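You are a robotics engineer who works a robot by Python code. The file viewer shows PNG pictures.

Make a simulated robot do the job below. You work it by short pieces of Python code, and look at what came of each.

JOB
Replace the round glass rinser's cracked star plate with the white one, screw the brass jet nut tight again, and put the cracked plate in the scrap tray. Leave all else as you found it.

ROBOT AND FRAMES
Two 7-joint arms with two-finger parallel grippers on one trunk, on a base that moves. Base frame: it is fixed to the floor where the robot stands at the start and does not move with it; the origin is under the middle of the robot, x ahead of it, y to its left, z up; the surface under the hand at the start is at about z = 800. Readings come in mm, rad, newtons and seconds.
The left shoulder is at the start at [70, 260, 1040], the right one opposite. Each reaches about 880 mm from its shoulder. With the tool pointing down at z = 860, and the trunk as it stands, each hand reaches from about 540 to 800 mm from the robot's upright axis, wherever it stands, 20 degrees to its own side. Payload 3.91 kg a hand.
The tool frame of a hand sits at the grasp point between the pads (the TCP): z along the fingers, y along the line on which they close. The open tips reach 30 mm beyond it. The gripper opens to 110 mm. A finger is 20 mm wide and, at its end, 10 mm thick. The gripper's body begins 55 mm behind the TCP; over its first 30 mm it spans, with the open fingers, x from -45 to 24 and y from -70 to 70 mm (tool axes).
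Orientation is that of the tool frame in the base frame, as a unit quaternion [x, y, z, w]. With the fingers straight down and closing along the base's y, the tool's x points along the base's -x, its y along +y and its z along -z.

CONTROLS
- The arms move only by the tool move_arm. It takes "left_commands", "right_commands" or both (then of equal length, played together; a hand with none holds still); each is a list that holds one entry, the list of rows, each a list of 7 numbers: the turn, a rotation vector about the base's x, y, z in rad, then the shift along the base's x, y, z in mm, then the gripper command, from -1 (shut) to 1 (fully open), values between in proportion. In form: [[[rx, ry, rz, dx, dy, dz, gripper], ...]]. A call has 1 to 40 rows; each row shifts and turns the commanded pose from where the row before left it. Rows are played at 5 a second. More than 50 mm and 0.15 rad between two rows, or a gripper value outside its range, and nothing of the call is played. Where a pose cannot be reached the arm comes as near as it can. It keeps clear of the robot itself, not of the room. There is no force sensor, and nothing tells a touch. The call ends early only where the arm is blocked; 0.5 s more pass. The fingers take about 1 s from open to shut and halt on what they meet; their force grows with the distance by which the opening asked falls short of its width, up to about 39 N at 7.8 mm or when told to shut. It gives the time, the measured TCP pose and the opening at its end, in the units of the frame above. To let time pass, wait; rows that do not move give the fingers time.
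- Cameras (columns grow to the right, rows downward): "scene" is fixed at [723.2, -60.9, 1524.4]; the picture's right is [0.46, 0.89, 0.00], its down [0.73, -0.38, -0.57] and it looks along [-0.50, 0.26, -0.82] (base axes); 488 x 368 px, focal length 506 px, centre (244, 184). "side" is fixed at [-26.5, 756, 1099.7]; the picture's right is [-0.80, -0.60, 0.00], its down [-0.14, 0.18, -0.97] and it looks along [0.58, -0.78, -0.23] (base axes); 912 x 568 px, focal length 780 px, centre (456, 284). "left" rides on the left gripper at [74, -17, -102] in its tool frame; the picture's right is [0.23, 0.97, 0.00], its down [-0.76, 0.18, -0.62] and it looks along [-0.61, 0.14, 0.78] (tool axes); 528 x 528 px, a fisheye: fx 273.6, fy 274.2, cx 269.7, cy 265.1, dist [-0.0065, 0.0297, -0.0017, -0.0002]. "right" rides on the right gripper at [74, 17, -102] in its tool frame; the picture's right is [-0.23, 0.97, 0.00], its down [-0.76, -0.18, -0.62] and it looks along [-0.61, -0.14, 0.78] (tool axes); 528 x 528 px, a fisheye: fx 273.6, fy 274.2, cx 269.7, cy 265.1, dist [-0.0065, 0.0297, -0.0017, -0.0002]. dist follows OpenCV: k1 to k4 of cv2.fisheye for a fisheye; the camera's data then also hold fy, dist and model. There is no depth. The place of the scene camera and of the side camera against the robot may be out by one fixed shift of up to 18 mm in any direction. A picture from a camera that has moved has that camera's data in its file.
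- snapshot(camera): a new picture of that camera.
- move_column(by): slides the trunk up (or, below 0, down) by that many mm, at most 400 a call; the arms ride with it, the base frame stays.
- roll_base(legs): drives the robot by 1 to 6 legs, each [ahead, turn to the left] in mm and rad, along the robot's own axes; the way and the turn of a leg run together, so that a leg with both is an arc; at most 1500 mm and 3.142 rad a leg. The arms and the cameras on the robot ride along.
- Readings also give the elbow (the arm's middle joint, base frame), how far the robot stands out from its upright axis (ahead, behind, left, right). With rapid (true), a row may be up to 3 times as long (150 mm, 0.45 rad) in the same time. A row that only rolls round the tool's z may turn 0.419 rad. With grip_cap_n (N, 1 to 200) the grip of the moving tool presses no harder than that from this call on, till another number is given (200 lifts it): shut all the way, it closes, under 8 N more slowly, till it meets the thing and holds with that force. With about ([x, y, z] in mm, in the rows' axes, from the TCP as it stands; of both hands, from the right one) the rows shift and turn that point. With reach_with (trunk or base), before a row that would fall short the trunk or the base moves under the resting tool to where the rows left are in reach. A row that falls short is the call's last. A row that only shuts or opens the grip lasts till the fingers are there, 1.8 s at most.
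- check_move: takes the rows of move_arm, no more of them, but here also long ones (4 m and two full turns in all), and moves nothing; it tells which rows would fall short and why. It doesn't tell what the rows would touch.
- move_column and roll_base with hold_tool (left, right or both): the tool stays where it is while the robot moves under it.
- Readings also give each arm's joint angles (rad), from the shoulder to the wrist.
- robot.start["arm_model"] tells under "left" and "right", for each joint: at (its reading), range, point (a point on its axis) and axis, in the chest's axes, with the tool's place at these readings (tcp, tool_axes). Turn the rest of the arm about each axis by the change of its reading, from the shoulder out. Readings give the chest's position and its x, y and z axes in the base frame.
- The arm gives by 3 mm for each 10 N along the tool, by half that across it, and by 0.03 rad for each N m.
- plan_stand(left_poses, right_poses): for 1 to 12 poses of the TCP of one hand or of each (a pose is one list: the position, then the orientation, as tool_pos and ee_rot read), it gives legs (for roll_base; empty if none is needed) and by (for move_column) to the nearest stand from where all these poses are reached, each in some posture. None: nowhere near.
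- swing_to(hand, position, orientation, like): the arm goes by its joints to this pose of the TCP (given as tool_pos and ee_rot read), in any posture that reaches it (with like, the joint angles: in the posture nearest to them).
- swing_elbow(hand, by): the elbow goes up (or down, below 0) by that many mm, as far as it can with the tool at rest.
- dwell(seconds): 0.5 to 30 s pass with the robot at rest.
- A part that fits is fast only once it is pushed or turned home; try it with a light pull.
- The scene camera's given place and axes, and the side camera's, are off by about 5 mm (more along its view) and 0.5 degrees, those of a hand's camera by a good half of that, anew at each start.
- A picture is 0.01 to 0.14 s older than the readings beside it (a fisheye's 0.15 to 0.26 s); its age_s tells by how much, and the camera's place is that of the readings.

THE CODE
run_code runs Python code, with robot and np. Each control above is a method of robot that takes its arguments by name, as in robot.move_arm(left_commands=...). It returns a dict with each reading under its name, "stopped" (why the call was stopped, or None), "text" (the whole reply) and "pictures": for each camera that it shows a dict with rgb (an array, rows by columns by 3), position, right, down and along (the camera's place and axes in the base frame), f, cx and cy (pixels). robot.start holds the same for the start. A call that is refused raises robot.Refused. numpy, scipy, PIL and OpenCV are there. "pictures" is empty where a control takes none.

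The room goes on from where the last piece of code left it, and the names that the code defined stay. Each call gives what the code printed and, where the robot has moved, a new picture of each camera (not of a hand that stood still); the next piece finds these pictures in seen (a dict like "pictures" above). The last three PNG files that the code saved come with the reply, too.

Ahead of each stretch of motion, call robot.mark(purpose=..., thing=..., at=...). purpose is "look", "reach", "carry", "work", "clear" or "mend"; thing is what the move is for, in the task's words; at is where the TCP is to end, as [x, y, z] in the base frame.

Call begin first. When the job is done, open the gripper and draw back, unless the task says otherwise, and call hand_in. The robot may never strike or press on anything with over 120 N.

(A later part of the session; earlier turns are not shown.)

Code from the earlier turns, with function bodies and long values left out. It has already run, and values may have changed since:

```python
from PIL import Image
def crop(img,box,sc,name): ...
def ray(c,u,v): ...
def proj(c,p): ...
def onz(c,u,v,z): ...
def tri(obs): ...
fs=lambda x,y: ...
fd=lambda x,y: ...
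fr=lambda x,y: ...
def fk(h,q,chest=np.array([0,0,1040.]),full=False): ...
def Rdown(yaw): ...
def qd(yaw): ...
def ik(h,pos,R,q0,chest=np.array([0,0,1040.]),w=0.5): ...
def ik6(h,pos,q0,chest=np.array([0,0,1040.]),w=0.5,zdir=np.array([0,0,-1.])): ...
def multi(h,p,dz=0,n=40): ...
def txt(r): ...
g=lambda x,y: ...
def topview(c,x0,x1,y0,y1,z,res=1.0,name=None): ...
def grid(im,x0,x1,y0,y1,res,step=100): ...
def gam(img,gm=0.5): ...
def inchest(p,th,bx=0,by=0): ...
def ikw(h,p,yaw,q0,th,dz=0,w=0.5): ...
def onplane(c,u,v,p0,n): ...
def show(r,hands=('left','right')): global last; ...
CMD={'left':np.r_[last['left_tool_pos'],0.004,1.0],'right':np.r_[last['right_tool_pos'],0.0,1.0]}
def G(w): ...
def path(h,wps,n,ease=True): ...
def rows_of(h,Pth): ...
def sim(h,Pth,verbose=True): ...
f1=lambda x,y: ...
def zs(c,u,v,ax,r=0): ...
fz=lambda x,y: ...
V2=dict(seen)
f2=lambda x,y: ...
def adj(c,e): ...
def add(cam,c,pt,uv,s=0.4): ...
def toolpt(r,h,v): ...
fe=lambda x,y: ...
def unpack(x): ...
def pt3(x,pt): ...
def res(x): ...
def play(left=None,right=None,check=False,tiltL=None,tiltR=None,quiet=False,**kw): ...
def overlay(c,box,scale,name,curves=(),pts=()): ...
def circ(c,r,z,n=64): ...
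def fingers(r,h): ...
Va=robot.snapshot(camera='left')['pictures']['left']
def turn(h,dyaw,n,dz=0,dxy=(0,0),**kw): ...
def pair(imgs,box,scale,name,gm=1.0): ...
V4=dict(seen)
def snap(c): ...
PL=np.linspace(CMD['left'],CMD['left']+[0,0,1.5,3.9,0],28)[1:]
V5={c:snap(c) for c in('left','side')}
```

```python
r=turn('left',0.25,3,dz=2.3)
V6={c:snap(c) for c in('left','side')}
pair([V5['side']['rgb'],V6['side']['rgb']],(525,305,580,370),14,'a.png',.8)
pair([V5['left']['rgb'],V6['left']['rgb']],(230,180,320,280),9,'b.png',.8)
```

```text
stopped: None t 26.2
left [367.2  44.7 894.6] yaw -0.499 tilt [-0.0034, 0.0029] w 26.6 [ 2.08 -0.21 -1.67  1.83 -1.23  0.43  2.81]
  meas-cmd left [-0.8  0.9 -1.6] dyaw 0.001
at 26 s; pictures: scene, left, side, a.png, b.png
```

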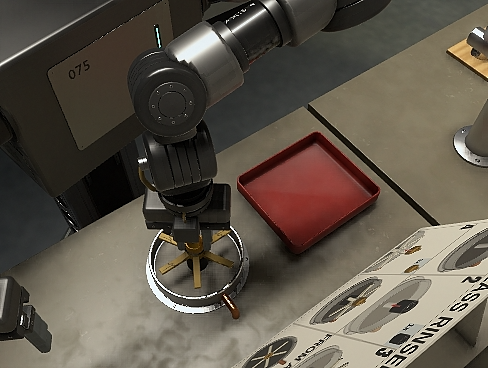

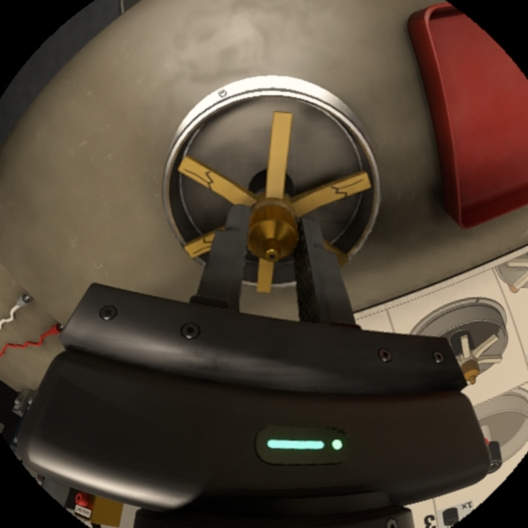

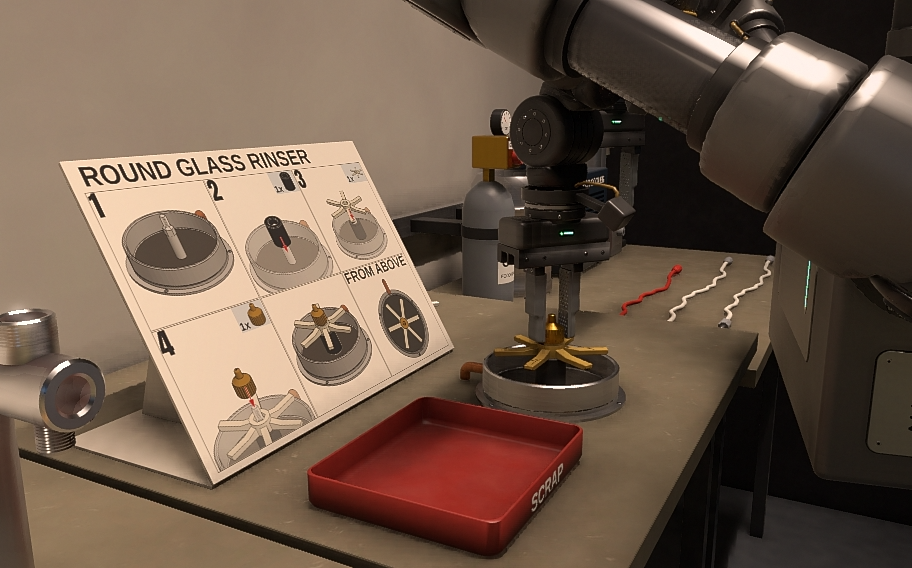

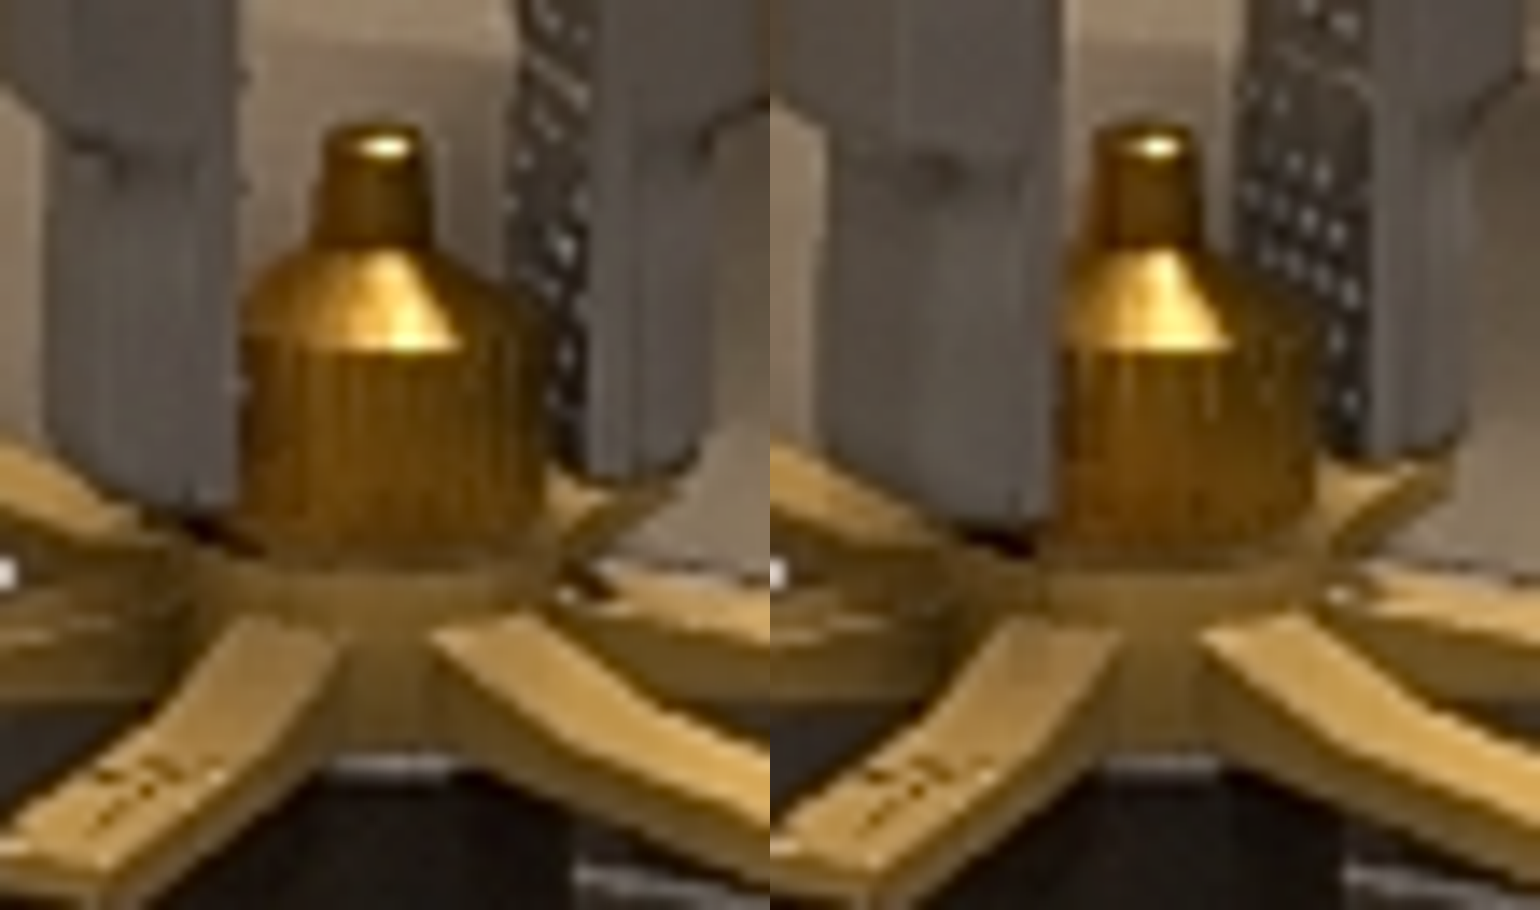

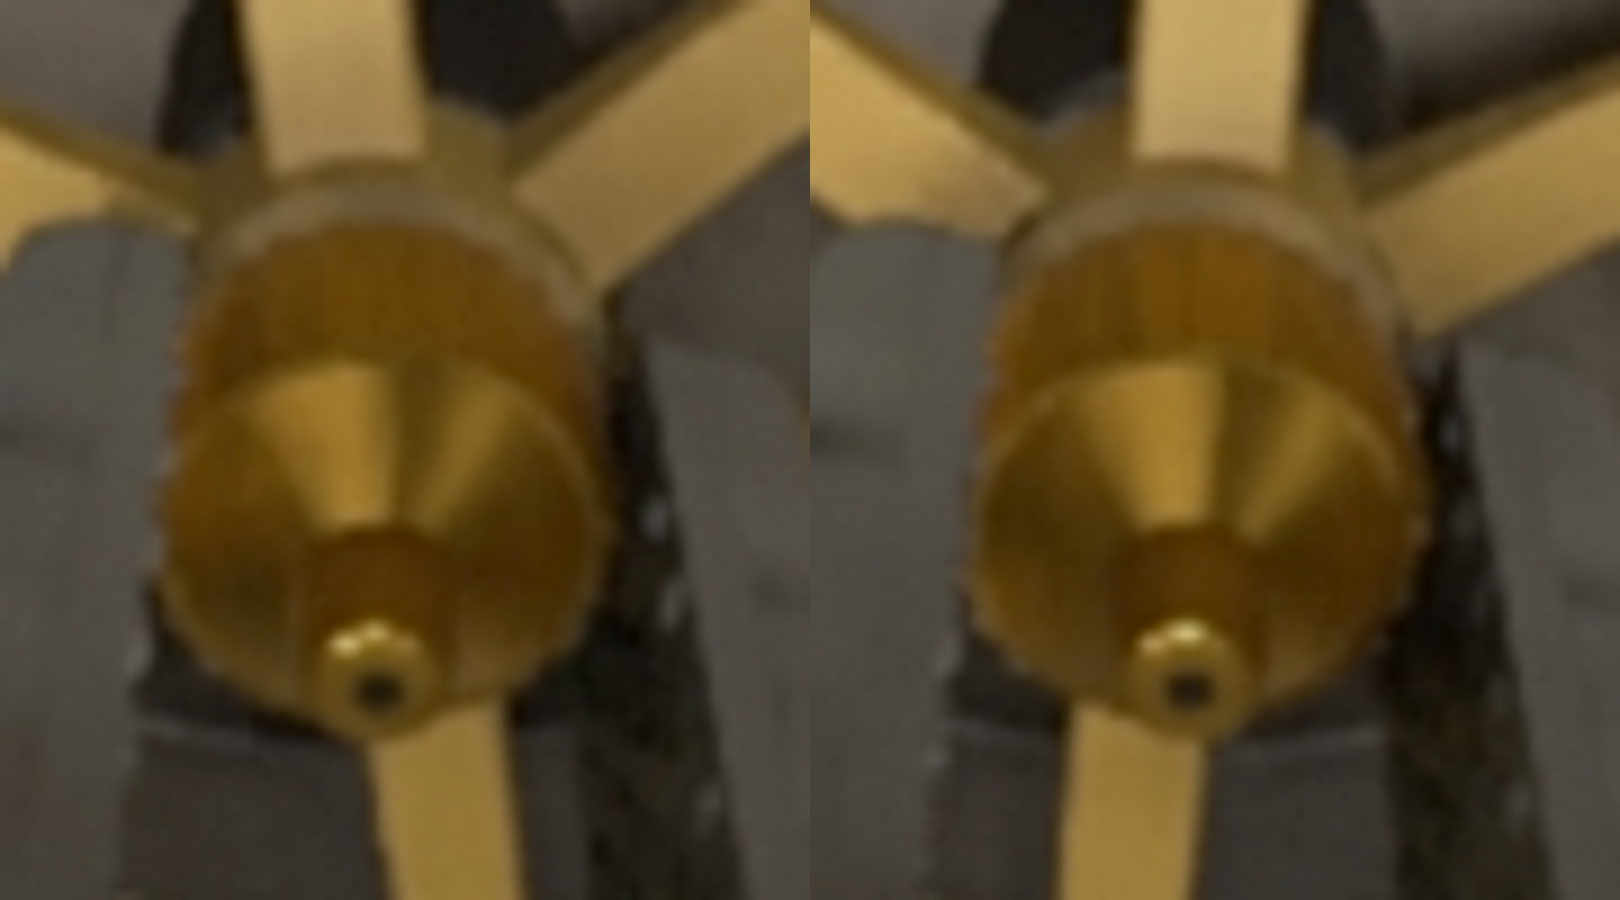

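```python
TURNED=5.65
def rewind(h,yaw_to,z,w=40):
    c=CMD[h].copy()
    a=c.copy();a[2]=z
    b=a.copy();b[4]=G(w)
    n=int(np.ceil(abs(yaw_to-c[3])/0.38))+1
    v=np.ones(n);v[0]=v[-1]=.5;t=np.cumsum(v)/v.sum()
    mid=np.repeat(b[None],n,0);mid[:,3]=c[3]+t*(yaw_to-c[3])
    e=mid[-1].copy();e2=e.copy();e2[4]=-1
    return play(**{h:np.vstack([a,b,mid,e,e2])})
r=rewind('left',-6.15,893.2)
Vb=snap('left')
def roll(h,dyaw,dz,step=0.3):
    # lift/press first within slow rows, the rest as pure rolls
    n=int(np.ceil(abs(dyaw)/0.148))
    return turn(h,dyaw,n,dz=dz)
r=roll('left',1.9,2.6); TURNED+=1.9
V7={c:snap(c) for c in('left','side')}
pair([V6['side']['rgb'],V7['side']['rgb']],(525,305,580,370),14,'a.png',.8)
pair([Vb['rgb'],V7['left']['rgb']],(230,180,320,280),9,'b.png',.8)
```

```text
stopped: None t 31.3
left [367.2  43.8 893.6] yaw 0.134 tilt [0.004, 0.0003] w 26.2 [ 2.38 -0.28 -2.01  1.89 -0.68  0.54 -2.69]
  meas-cmd left [-0.8  0.   0.4] dyaw 0.001
stopped: None t 34.3
left [367.7  43.4 894.1] yaw 2.041 tilt [-0.0003, 0.0072] w 26.4 [ 2.22 -0.23 -1.82  1.85 -1.    0.49 -0.87]
  meas-cmd left [-0.3 -0.4 -1.7] dyaw 0.007
at 34 s; pictures: scene, left, side, a.png, b.png
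```

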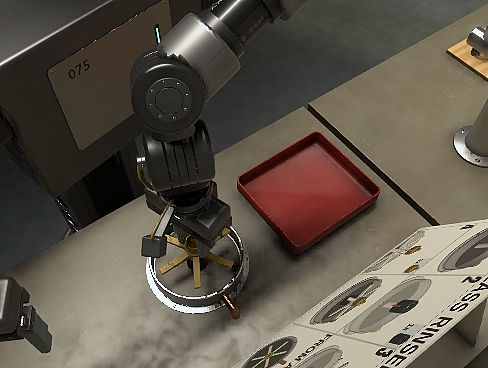

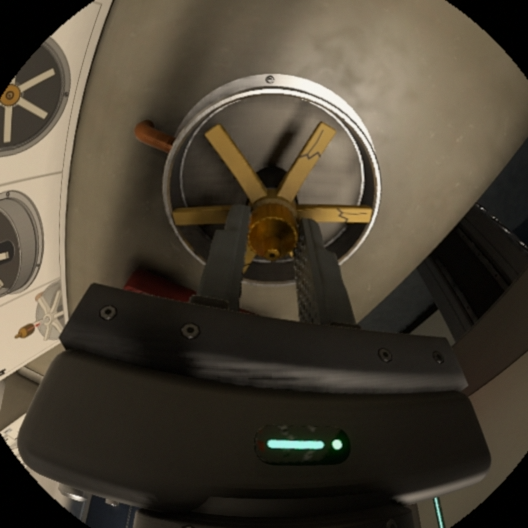

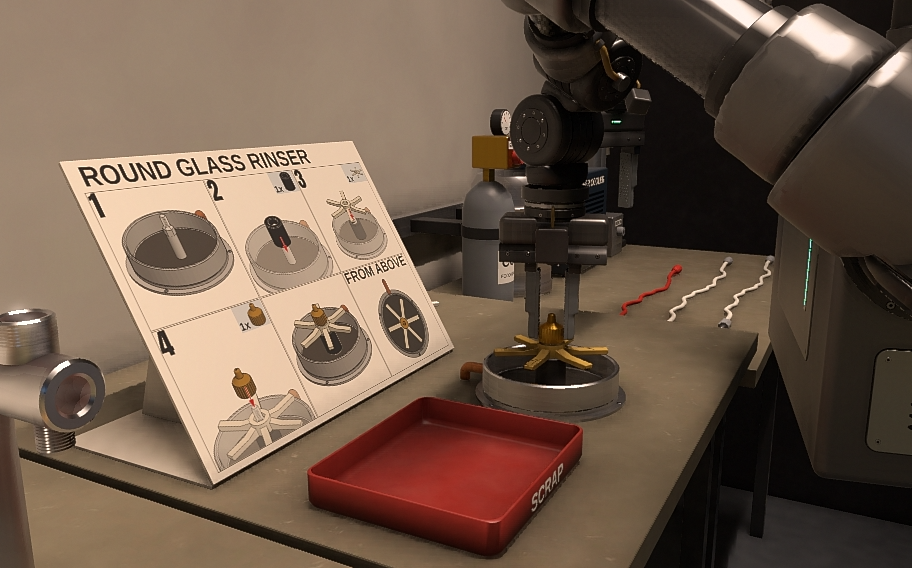

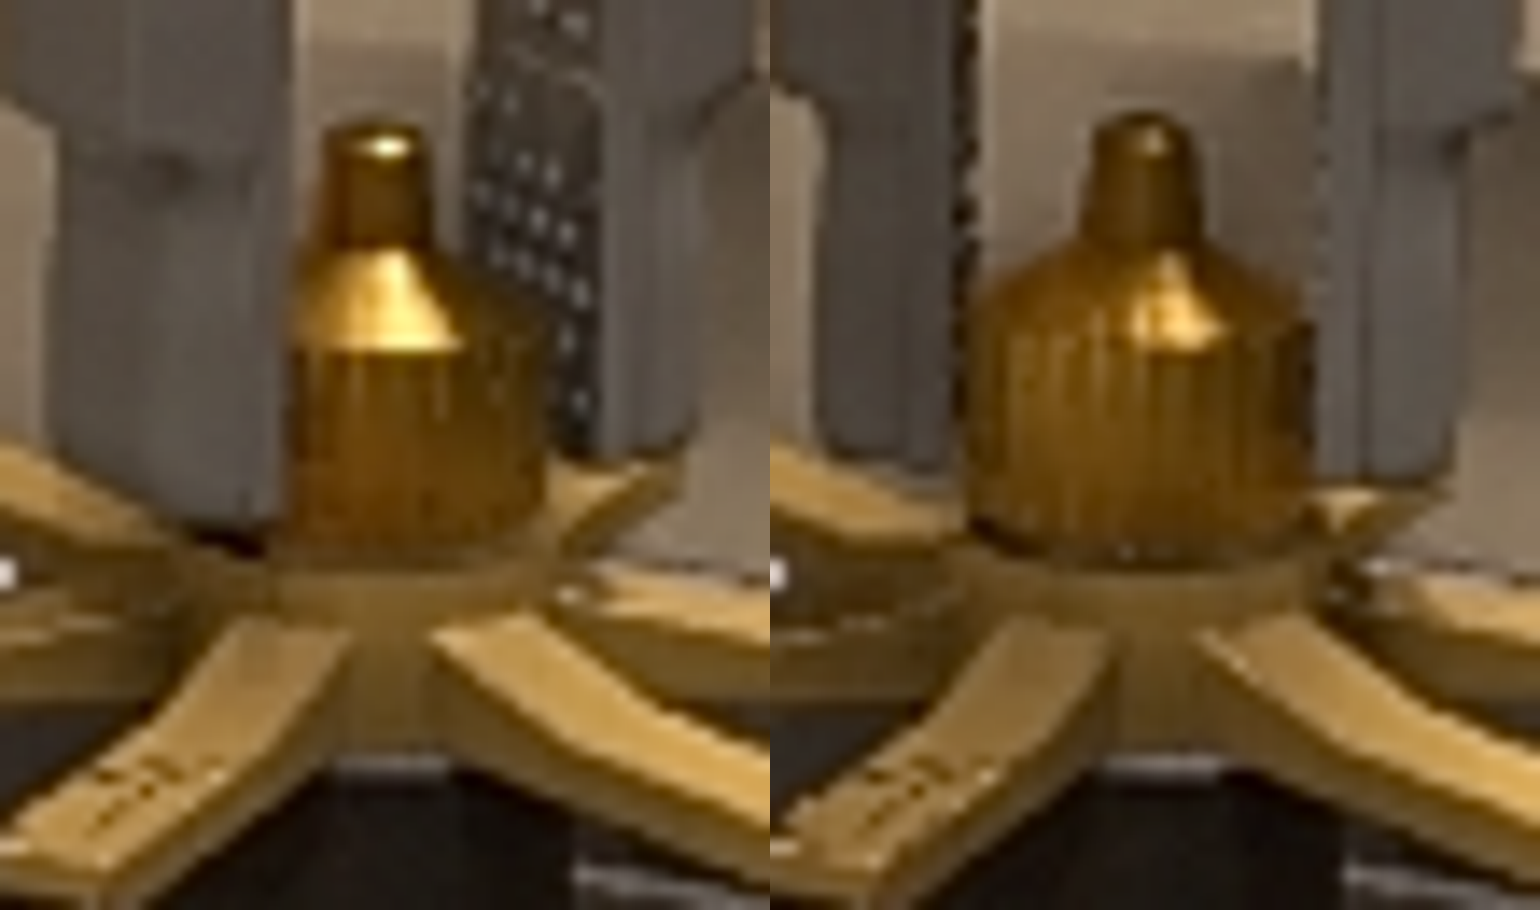

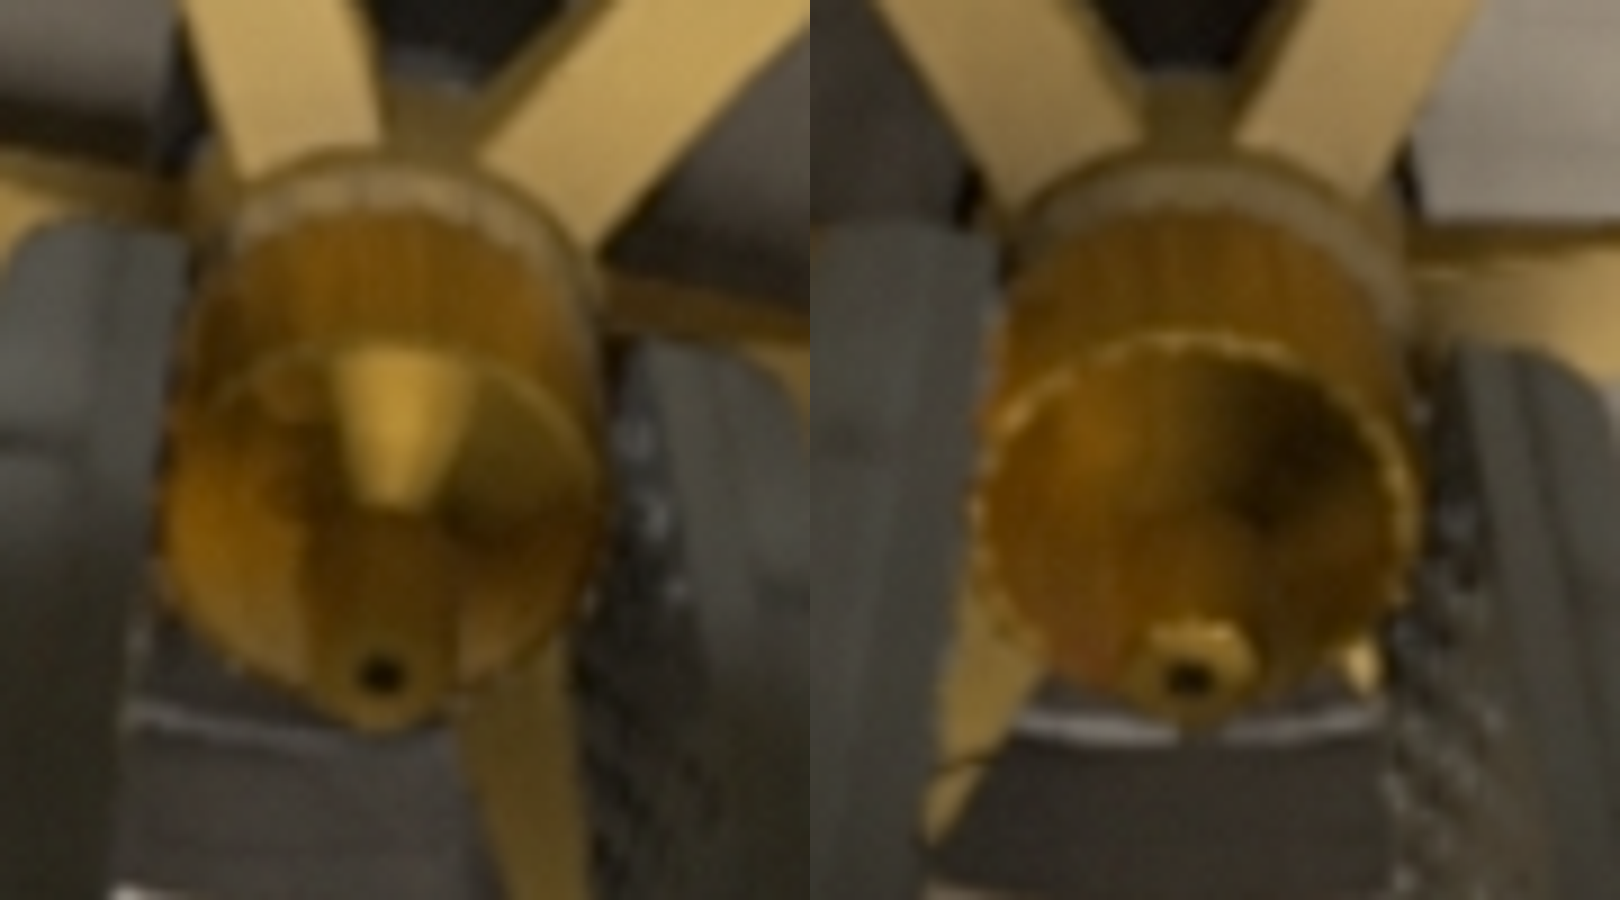

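```python
HIST=[(5.65,V6),(7.55,V7)]
for d in (1.9,1.85):
    r=roll('left',d,0.45); TURNED+=d
    Vn={c:snap(c) for c in('left','side')};HIST.append((TURNED,Vn))
    if r['left_tool_pos'][2]-CMD['left'][2]>-0.3: print('seems free');break
print(TURNED)
pair([h[1]['side']['rgb'] for h in HIST[1:]],(530,305,575,370),11,'a.png',.8)
pair([h[1]['left']['rgb'] for h in HIST[1:]],(238,185,308,275),7,'b.png',.8)
```

```text
stopped: None t 37.3
left [367.4  44.4 895.7] yaw -2.347 tilt [-0.006, 0.004] w 26.4 [ 2.09 -0.21 -1.69  1.83 -1.21  0.43  0.97]
  meas-cmd left [-0.6   0.6  -0.55] dyaw 0.003
stopped: None t 40.3
left [366.9  44.4 896.2] yaw -0.495 tilt [-0.0019, 0.0005] w 26.4 [ 2.09 -0.21 -1.67  1.84 -1.22  0.43  2.82]
  meas-cmd left [-1.1  0.6 -0.5] dyaw 0.005
11.3
at 40 s; pictures: scene, left, side, a.png, b.png
```

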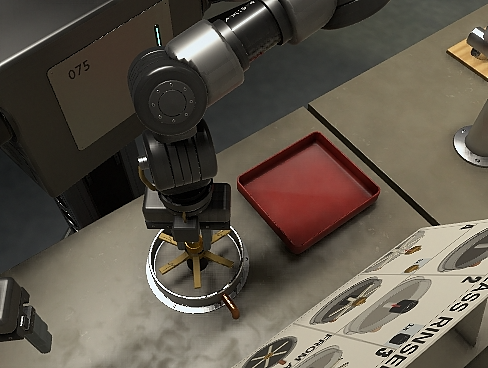

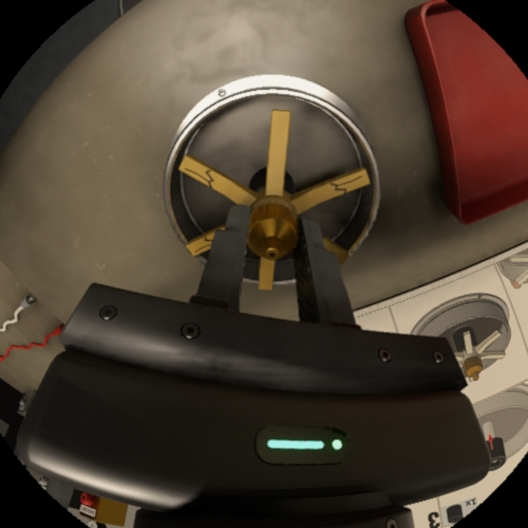

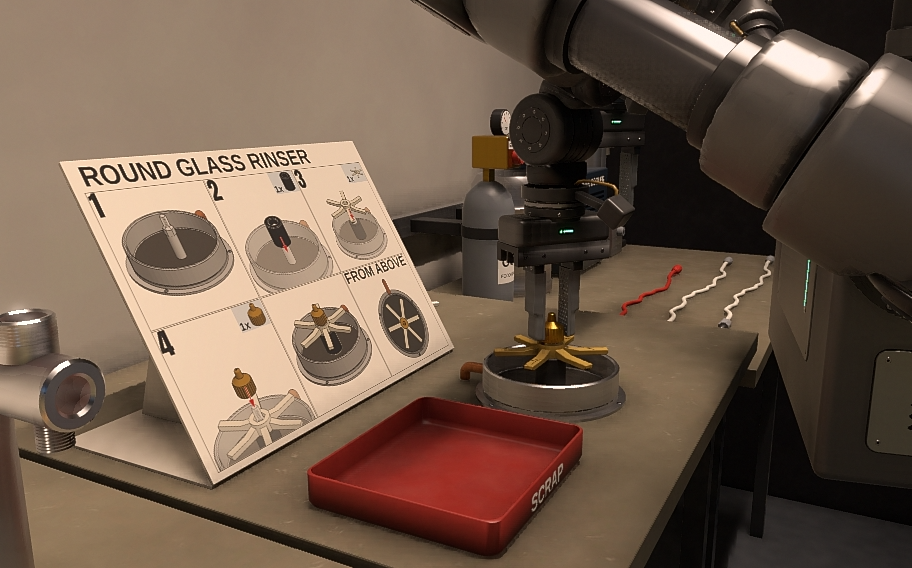

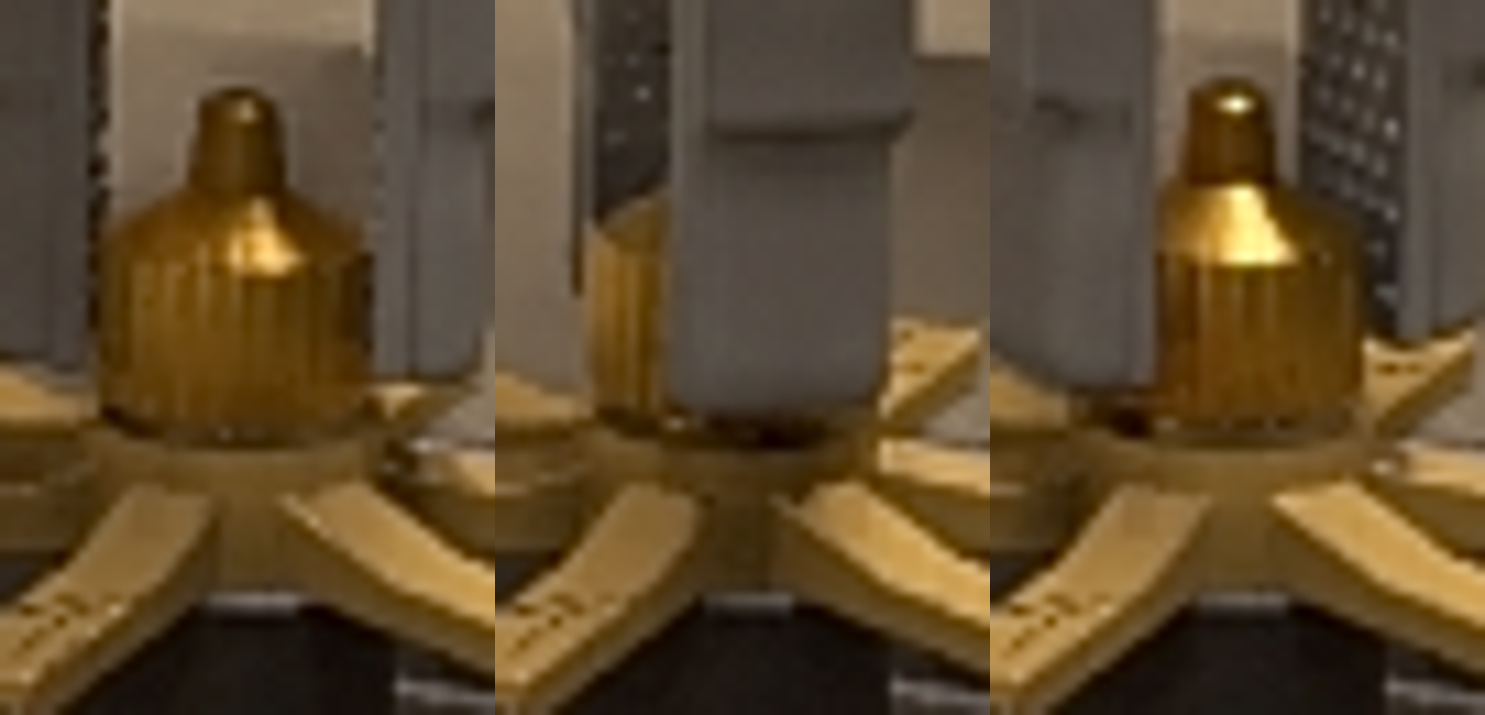

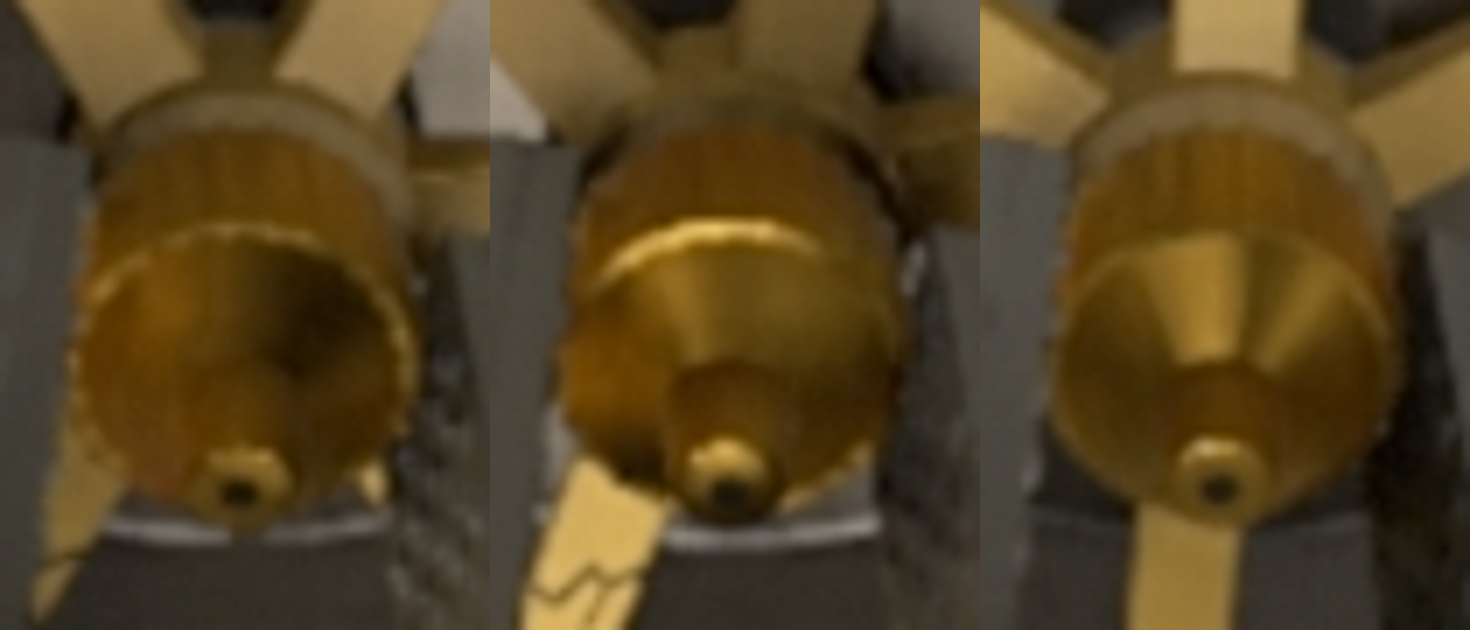

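```python
r=rewind('left',-6.15,894.5)
Vb=snap('left'); zg=r['left_tool_pos'][2]
for d,dz in ((1.9,3.2),(1.9,0.45),(1.85,0.45)):
    r=roll('left',d,dz); TURNED+=d
    Vn={c:snap(c) for c in('left','side')};HIST.append((TURNED,Vn))
    if r['left_tool_pos'][2]-CMD['left'][2]>-0.3: print('seems free');break
print(TURNED)
pair([h[1]['side']['rgb'] for h in HIST[3:]],(532,305,572,370),9,'a.png',.8)
pair([h[1]['left']['rgb'] for h in HIST[3:]],(238,185,308,275),5,'b.png',.8)
```

```text
stopped: None t 45.4
left [367.6  43.8 895.5] yaw 0.128 tilt [0.002, 0.0001] w 26.8 [ 2.38 -0.27 -2.    1.89 -0.69  0.54 -2.69]
  meas-cmd left [-0.4  0.   1. ] dyaw -0.005
stopped: None t 48.4
left [369.1  44.2 894.5] yaw 2.029 tilt [0.0004, 0.0045] w 26.8 [ 2.22 -0.23 -1.82  1.86 -1.    0.49 -0.88]
  meas-cmd left [ 1.1  0.4 -3.2] dyaw -0.004
stopped: None t 51.4
left [368.4  45.3 895.9] yaw -2.347 tilt [-0.0026, 0.0011] w 26.8 [ 2.09 -0.21 -1.68  1.83 -1.21  0.43  0.97]
  meas-cmd left [ 0.4   1.5  -2.25] dyaw 0.003
stopped: None t 54.4
left [367.5  44.1 896.4] yaw -0.495 tilt [0.0, 0.0] w 26.8 [ 2.09 -0.21 -1.68  1.84 -1.22  0.43  2.82]
  meas-cmd left [-0.5  0.3 -2.2] dyaw 0.005
16.950000000000003
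at 54 s; pictures: scene, side, a.png, b.png
```

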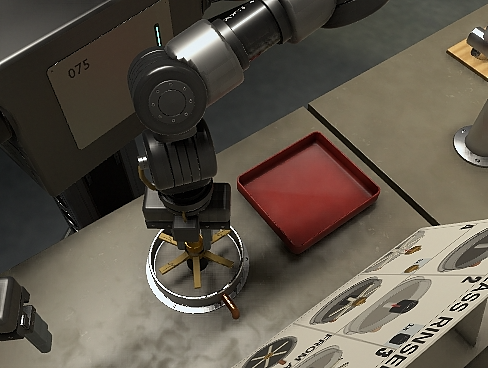

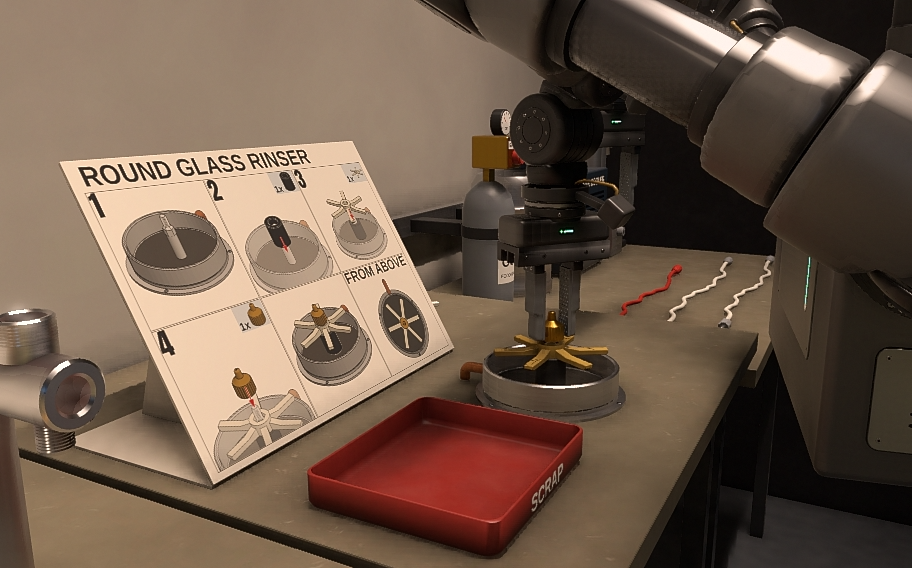

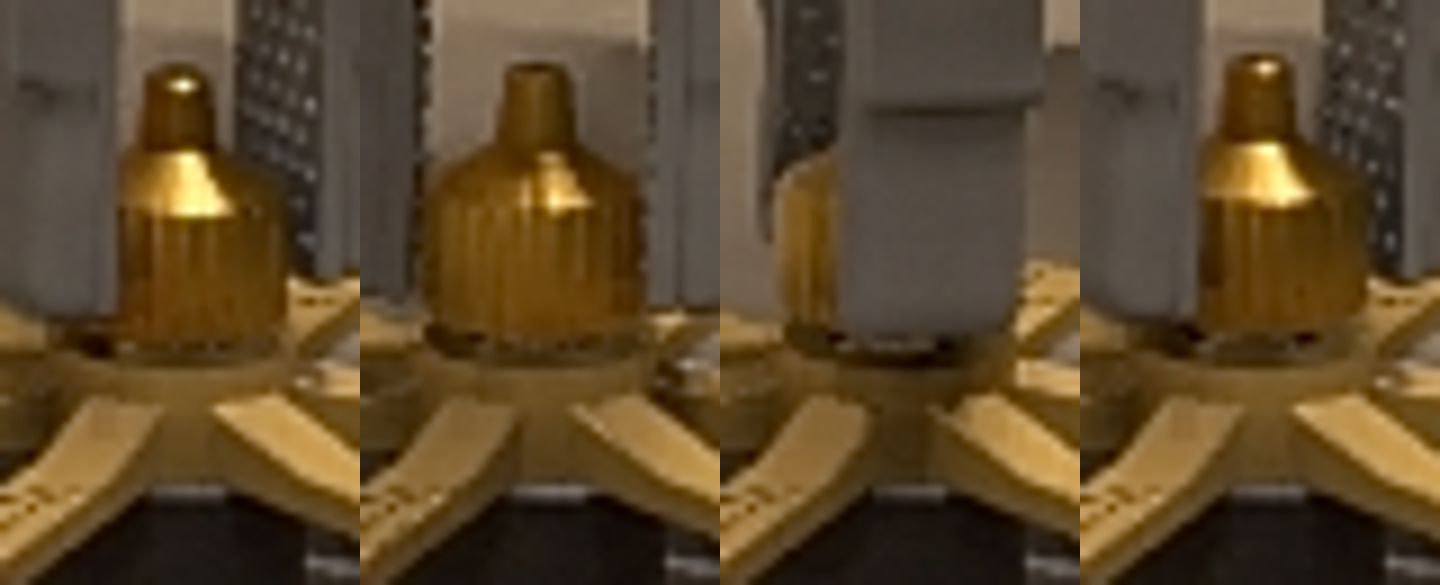

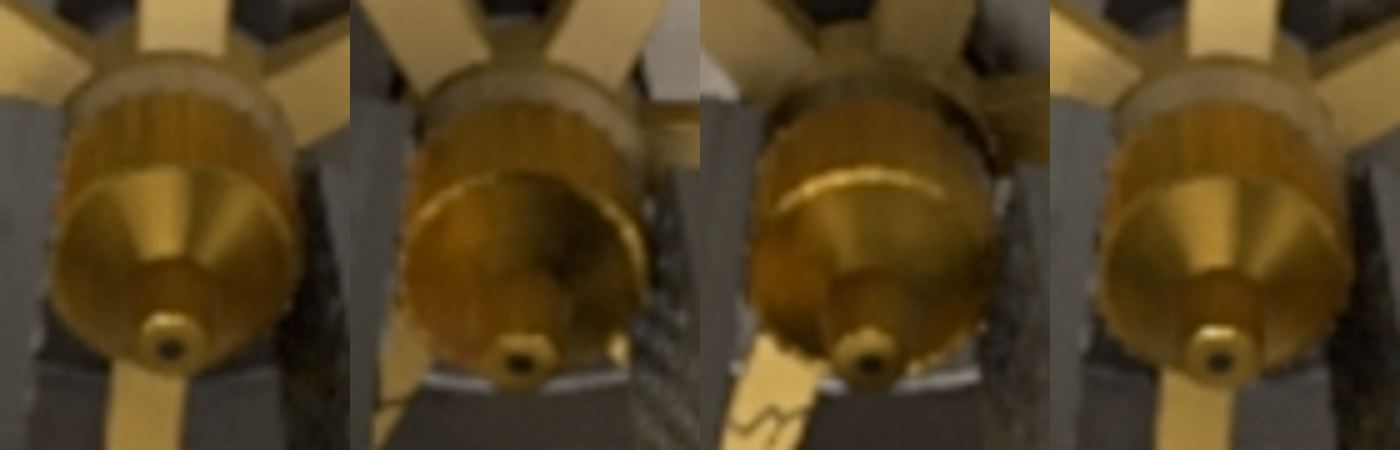

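```python
r=rewind('left',-6.15,895.9)
Vb=snap('left'); zg=r['left_tool_pos'][2]; n0=len(HIST)-1
for d,dz in ((1.3,2.9),(1.45,0.35),(1.45,0.35),(1.45,0.35)):
    r=roll('left',d,dz); TURNED+=d
    Vn={c:snap(c) for c in('left','side')};HIST.append((TURNED,Vn))
    if r['left_tool_pos'][2]-CMD['left'][2]>-0.4: print('seems free');break
print(TURNED)
pair([h[1]['side']['rgb'] for h in HIST[n0:]],(532,300,572,370),8,'a.png',.8)
pair([h[1]['left']['rgb'] for h in HIST[n0:]],(238,185,308,275),4,'b.png',.8)
```

```text
stopped: None t 59.4
left [366.3  43.  895.6] yaw 0.132 tilt [-0.0003, 0.004] w 26.9 [ 2.4  -0.28 -2.02  1.89 -0.66  0.55 -2.68]
  meas-cmd left [-1.7 -0.8 -0.3] dyaw -0.001
stopped: None t 61.7
left [368.7  44.  896.6] yaw 1.429 tilt [-0.0011, 0.0043] w 26.9 [ 2.28 -0.24 -1.89  1.87 -0.89  0.52 -1.45]
  meas-cmd left [ 0.7  0.2 -2.2] dyaw -0.004
stopped: None t 64.0
left [369.3  44.  897.6] yaw 2.881 tilt [-0.004, 0.0005] w 26.9 [ 2.16 -0.22 -1.76  1.84 -1.09  0.47 -0.06]
  meas-cmd left [ 1.3   0.2  -1.55] dyaw -0.002
stopped: None t 66.4
left [367.9  45.6 896.9] yaw -1.952 tilt [0.0017, 0.0011] w 26.9 [ 2.1  -0.21 -1.69  1.84 -1.2   0.43  1.37]
  meas-cmd left [-0.1  1.8 -2.6] dyaw -0.002
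stopped: None t 68.8
left [366.9  44.5 896.8] yaw -0.501 tilt [-0.0034, 0.0029] w 26.9 [ 2.09 -0.21 -1.68  1.83 -1.23  0.43  2.81]
  meas-cmd left [-1.1   0.7  -3.05] dyaw -0.001
22.6
at 69 s; pictures: scene, side, a.png, b.png
```

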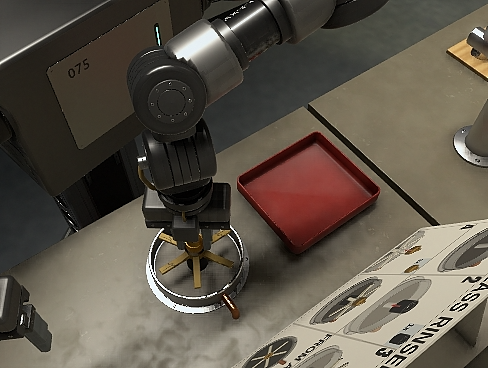

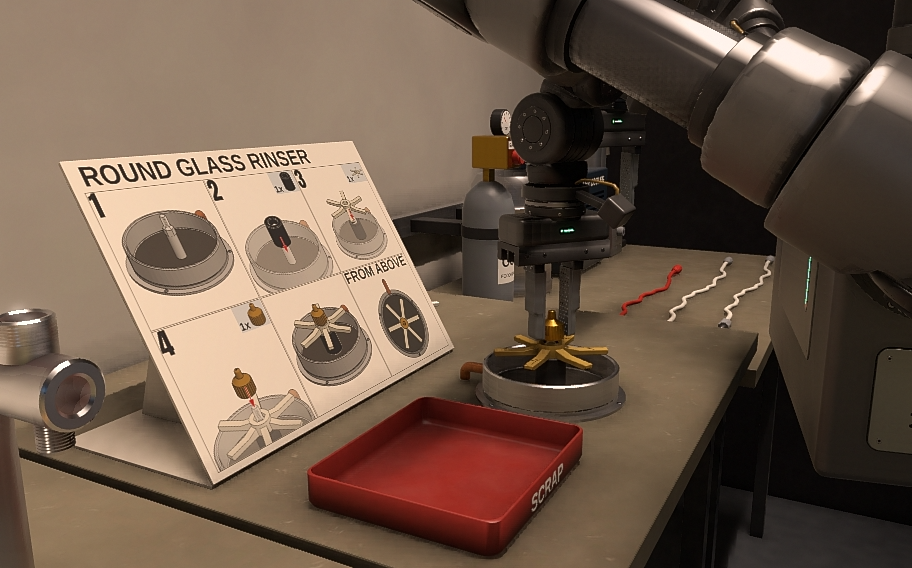

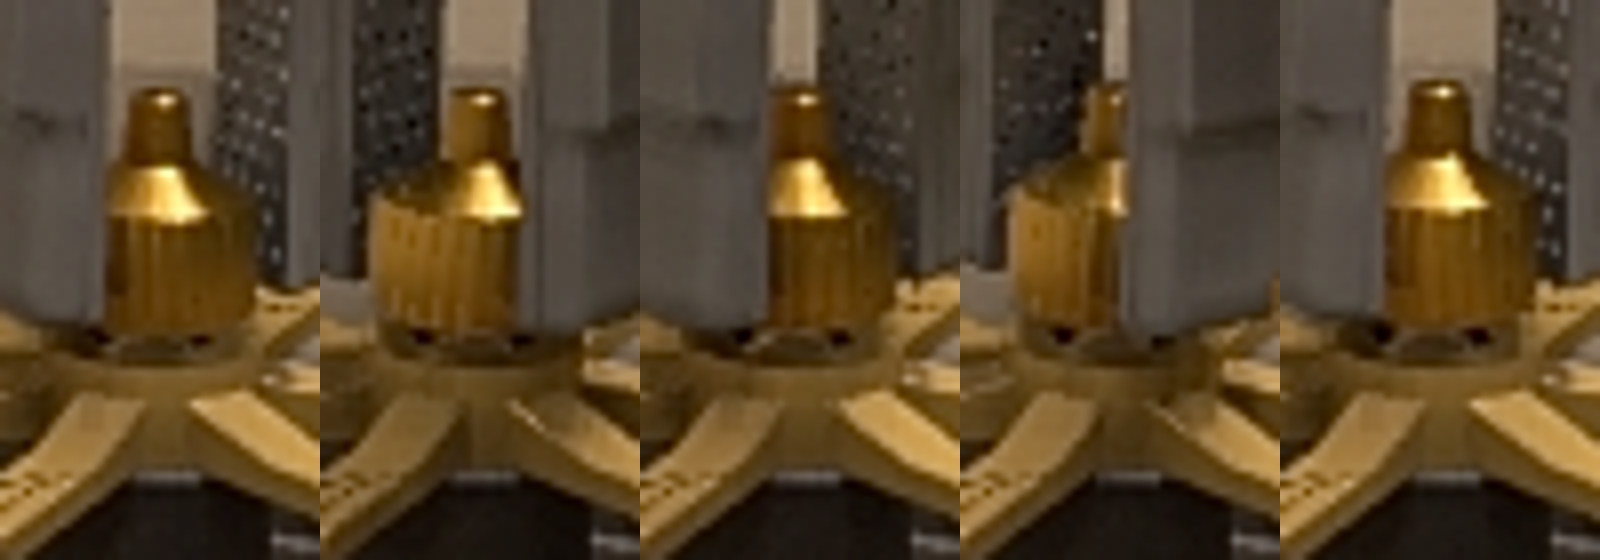

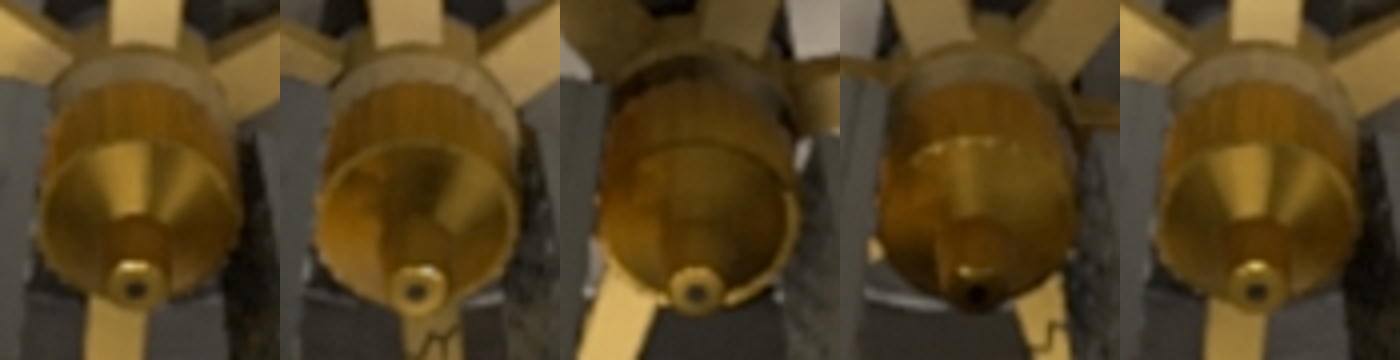

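```python
r=rewind('left',-6.15,897.2)
Vb=snap('left'); zg=r['left_tool_pos'][2]; n0=len(HIST)-1
for d,dz in ((1.9,3.0),(1.9,0.45),(1.85,0.45)):
    r=roll('left',d,dz); TURNED+=d
    Vn={c:snap(c) for c in('left','side')};HIST.append((TURNED,Vn))
    if r['left_tool_pos'][2]-CMD['left'][2]>-0.6: print('seems free');break
print(TURNED)
pair([h[1]['side']['rgb'] for h in HIST[n0:]],(532,300,572,370),9,'a.png',.8)
pair([h[1]['left']['rgb'] for h in HIST[n0:]],(238,185,308,275),5,'b.png',.8)
```

```text
stopped: None t 73.8
left [368.   43.2 895.4] yaw 0.136 tilt [0.0019, 0.0021] w 26.5 [ 2.38 -0.28 -2.01  1.89 -0.68  0.54 -2.69]
  meas-cmd left [ 0.  -0.6 -1.8] dyaw 0.003
stopped: None t 76.9
left [368.1  44.6 895.9] yaw 2.033 tilt [-0.0023, 0.0038] w 26.5 [ 2.22 -0.23 -1.82  1.86 -0.99  0.49 -0.88]
  meas-cmd left [ 0.1  0.8 -4.3] dyaw 0.000
stopped: None t 80.0
left [367.5  44.2 897.9] yaw -2.353 tilt [-0.0011, -0.0026] w 26.5 [ 2.08 -0.21 -1.66  1.83 -1.24  0.43  0.96]
  meas-cmd left [-0.5   0.4  -2.75] dyaw -0.003
stopped: None t 83.0
left [367.2  44.2 898.1] yaw -0.499 tilt [-0.0005, -0.0019] w 26.9 [ 2.07 -0.2  -1.66  1.84 -1.24  0.42  2.81]
  meas-cmd left [-0.8  0.4 -3. ] dyaw 0.001
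28.25
at 83 s; pictures: scene, side, a.png, b.png
```

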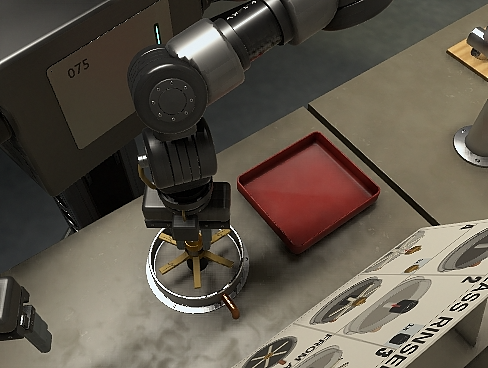

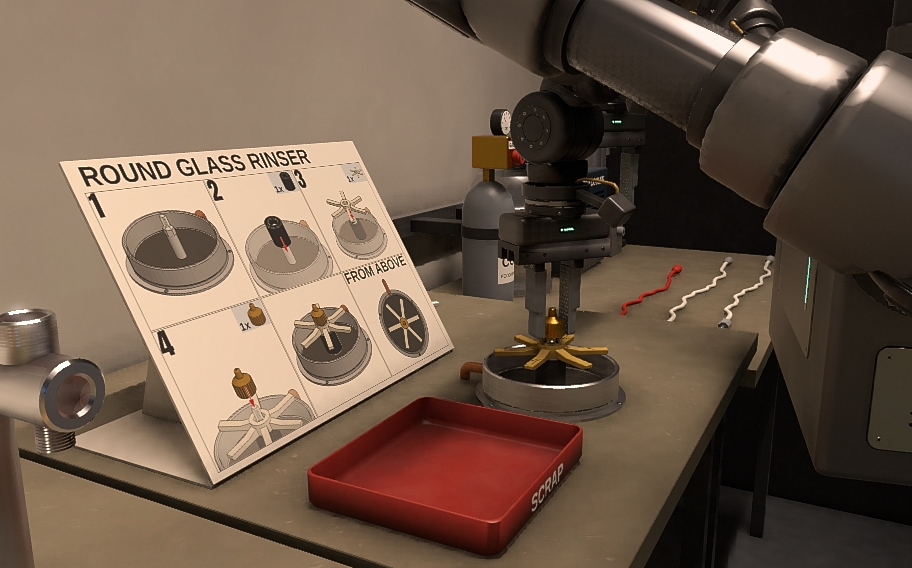

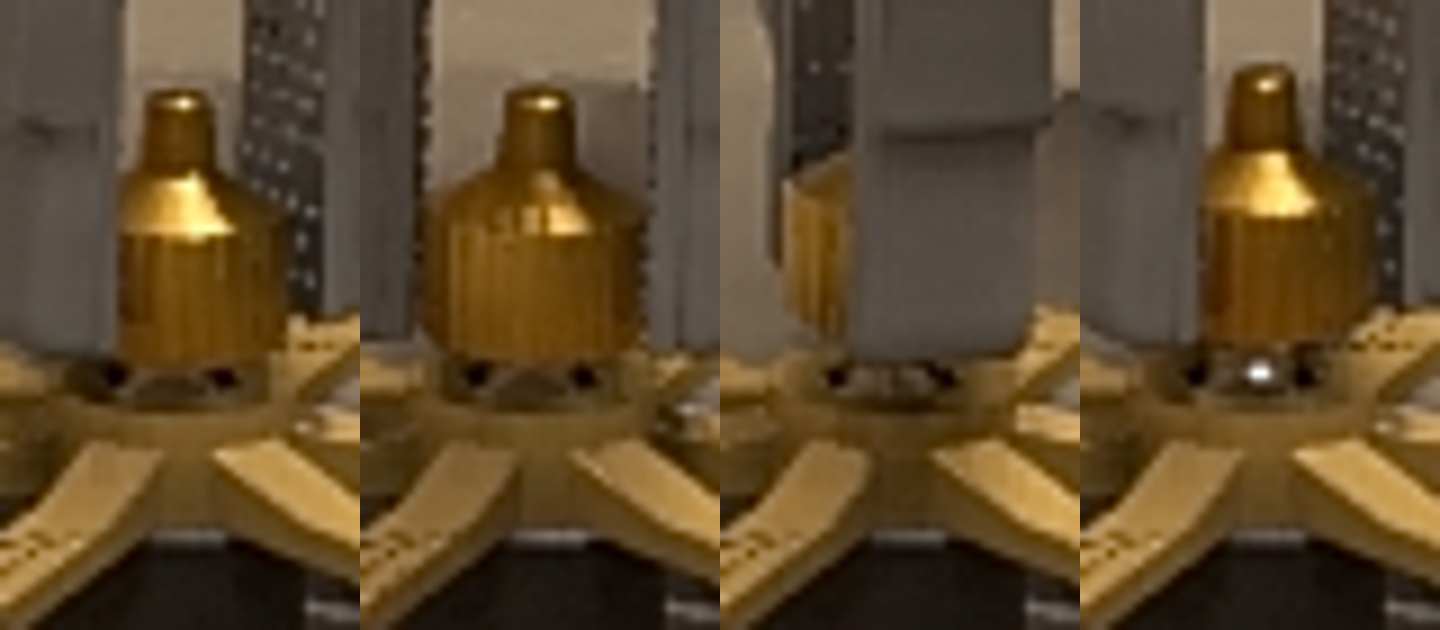

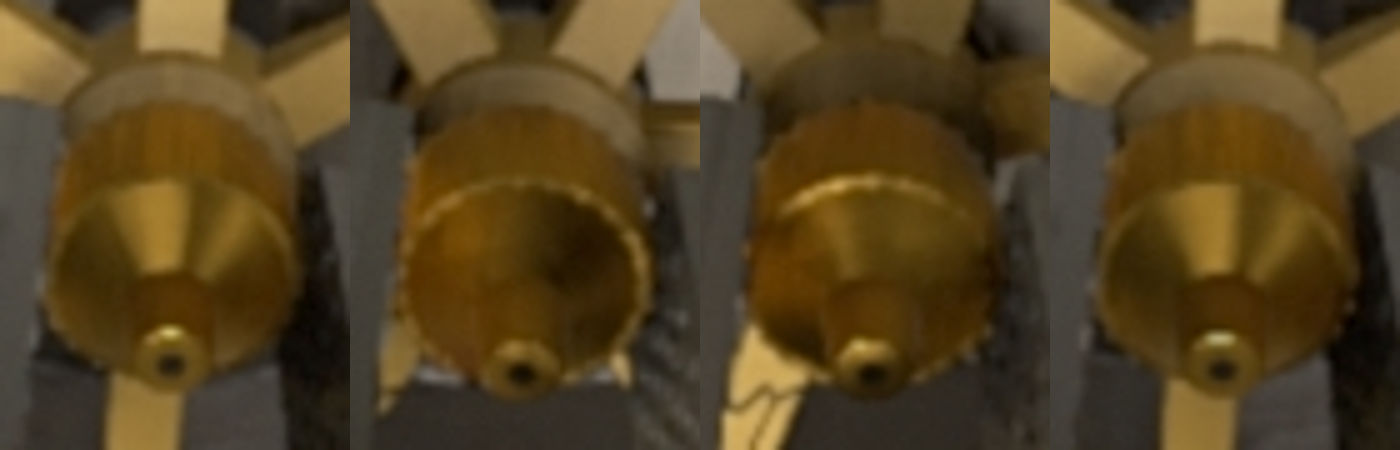

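```python
REL=dict(last)
robot.mark(purpose='carry',thing='brass jet nut',at=[400,330,1000])
r=turn('left',0,2,dz=4)
Vn={c:snap(c) for c in('left','side')}
pair([HIST[-1][1]['side']['rgb'],Vn['side']['rgb']],(527,295,577,370),12,'a.png',.8)
```

```text
stopped: None t 83.8
left [368.   43.8 900.2] yaw -0.499 tilt [0.0, 0.0] w 26.9 [ 2.08 -0.21 -1.66  1.83 -1.24  0.43  2.81]
  meas-cmd left [ 0.   0.  -4.9] dyaw 0.001
at 84 s; pictures: scene, left, side, a.png
```

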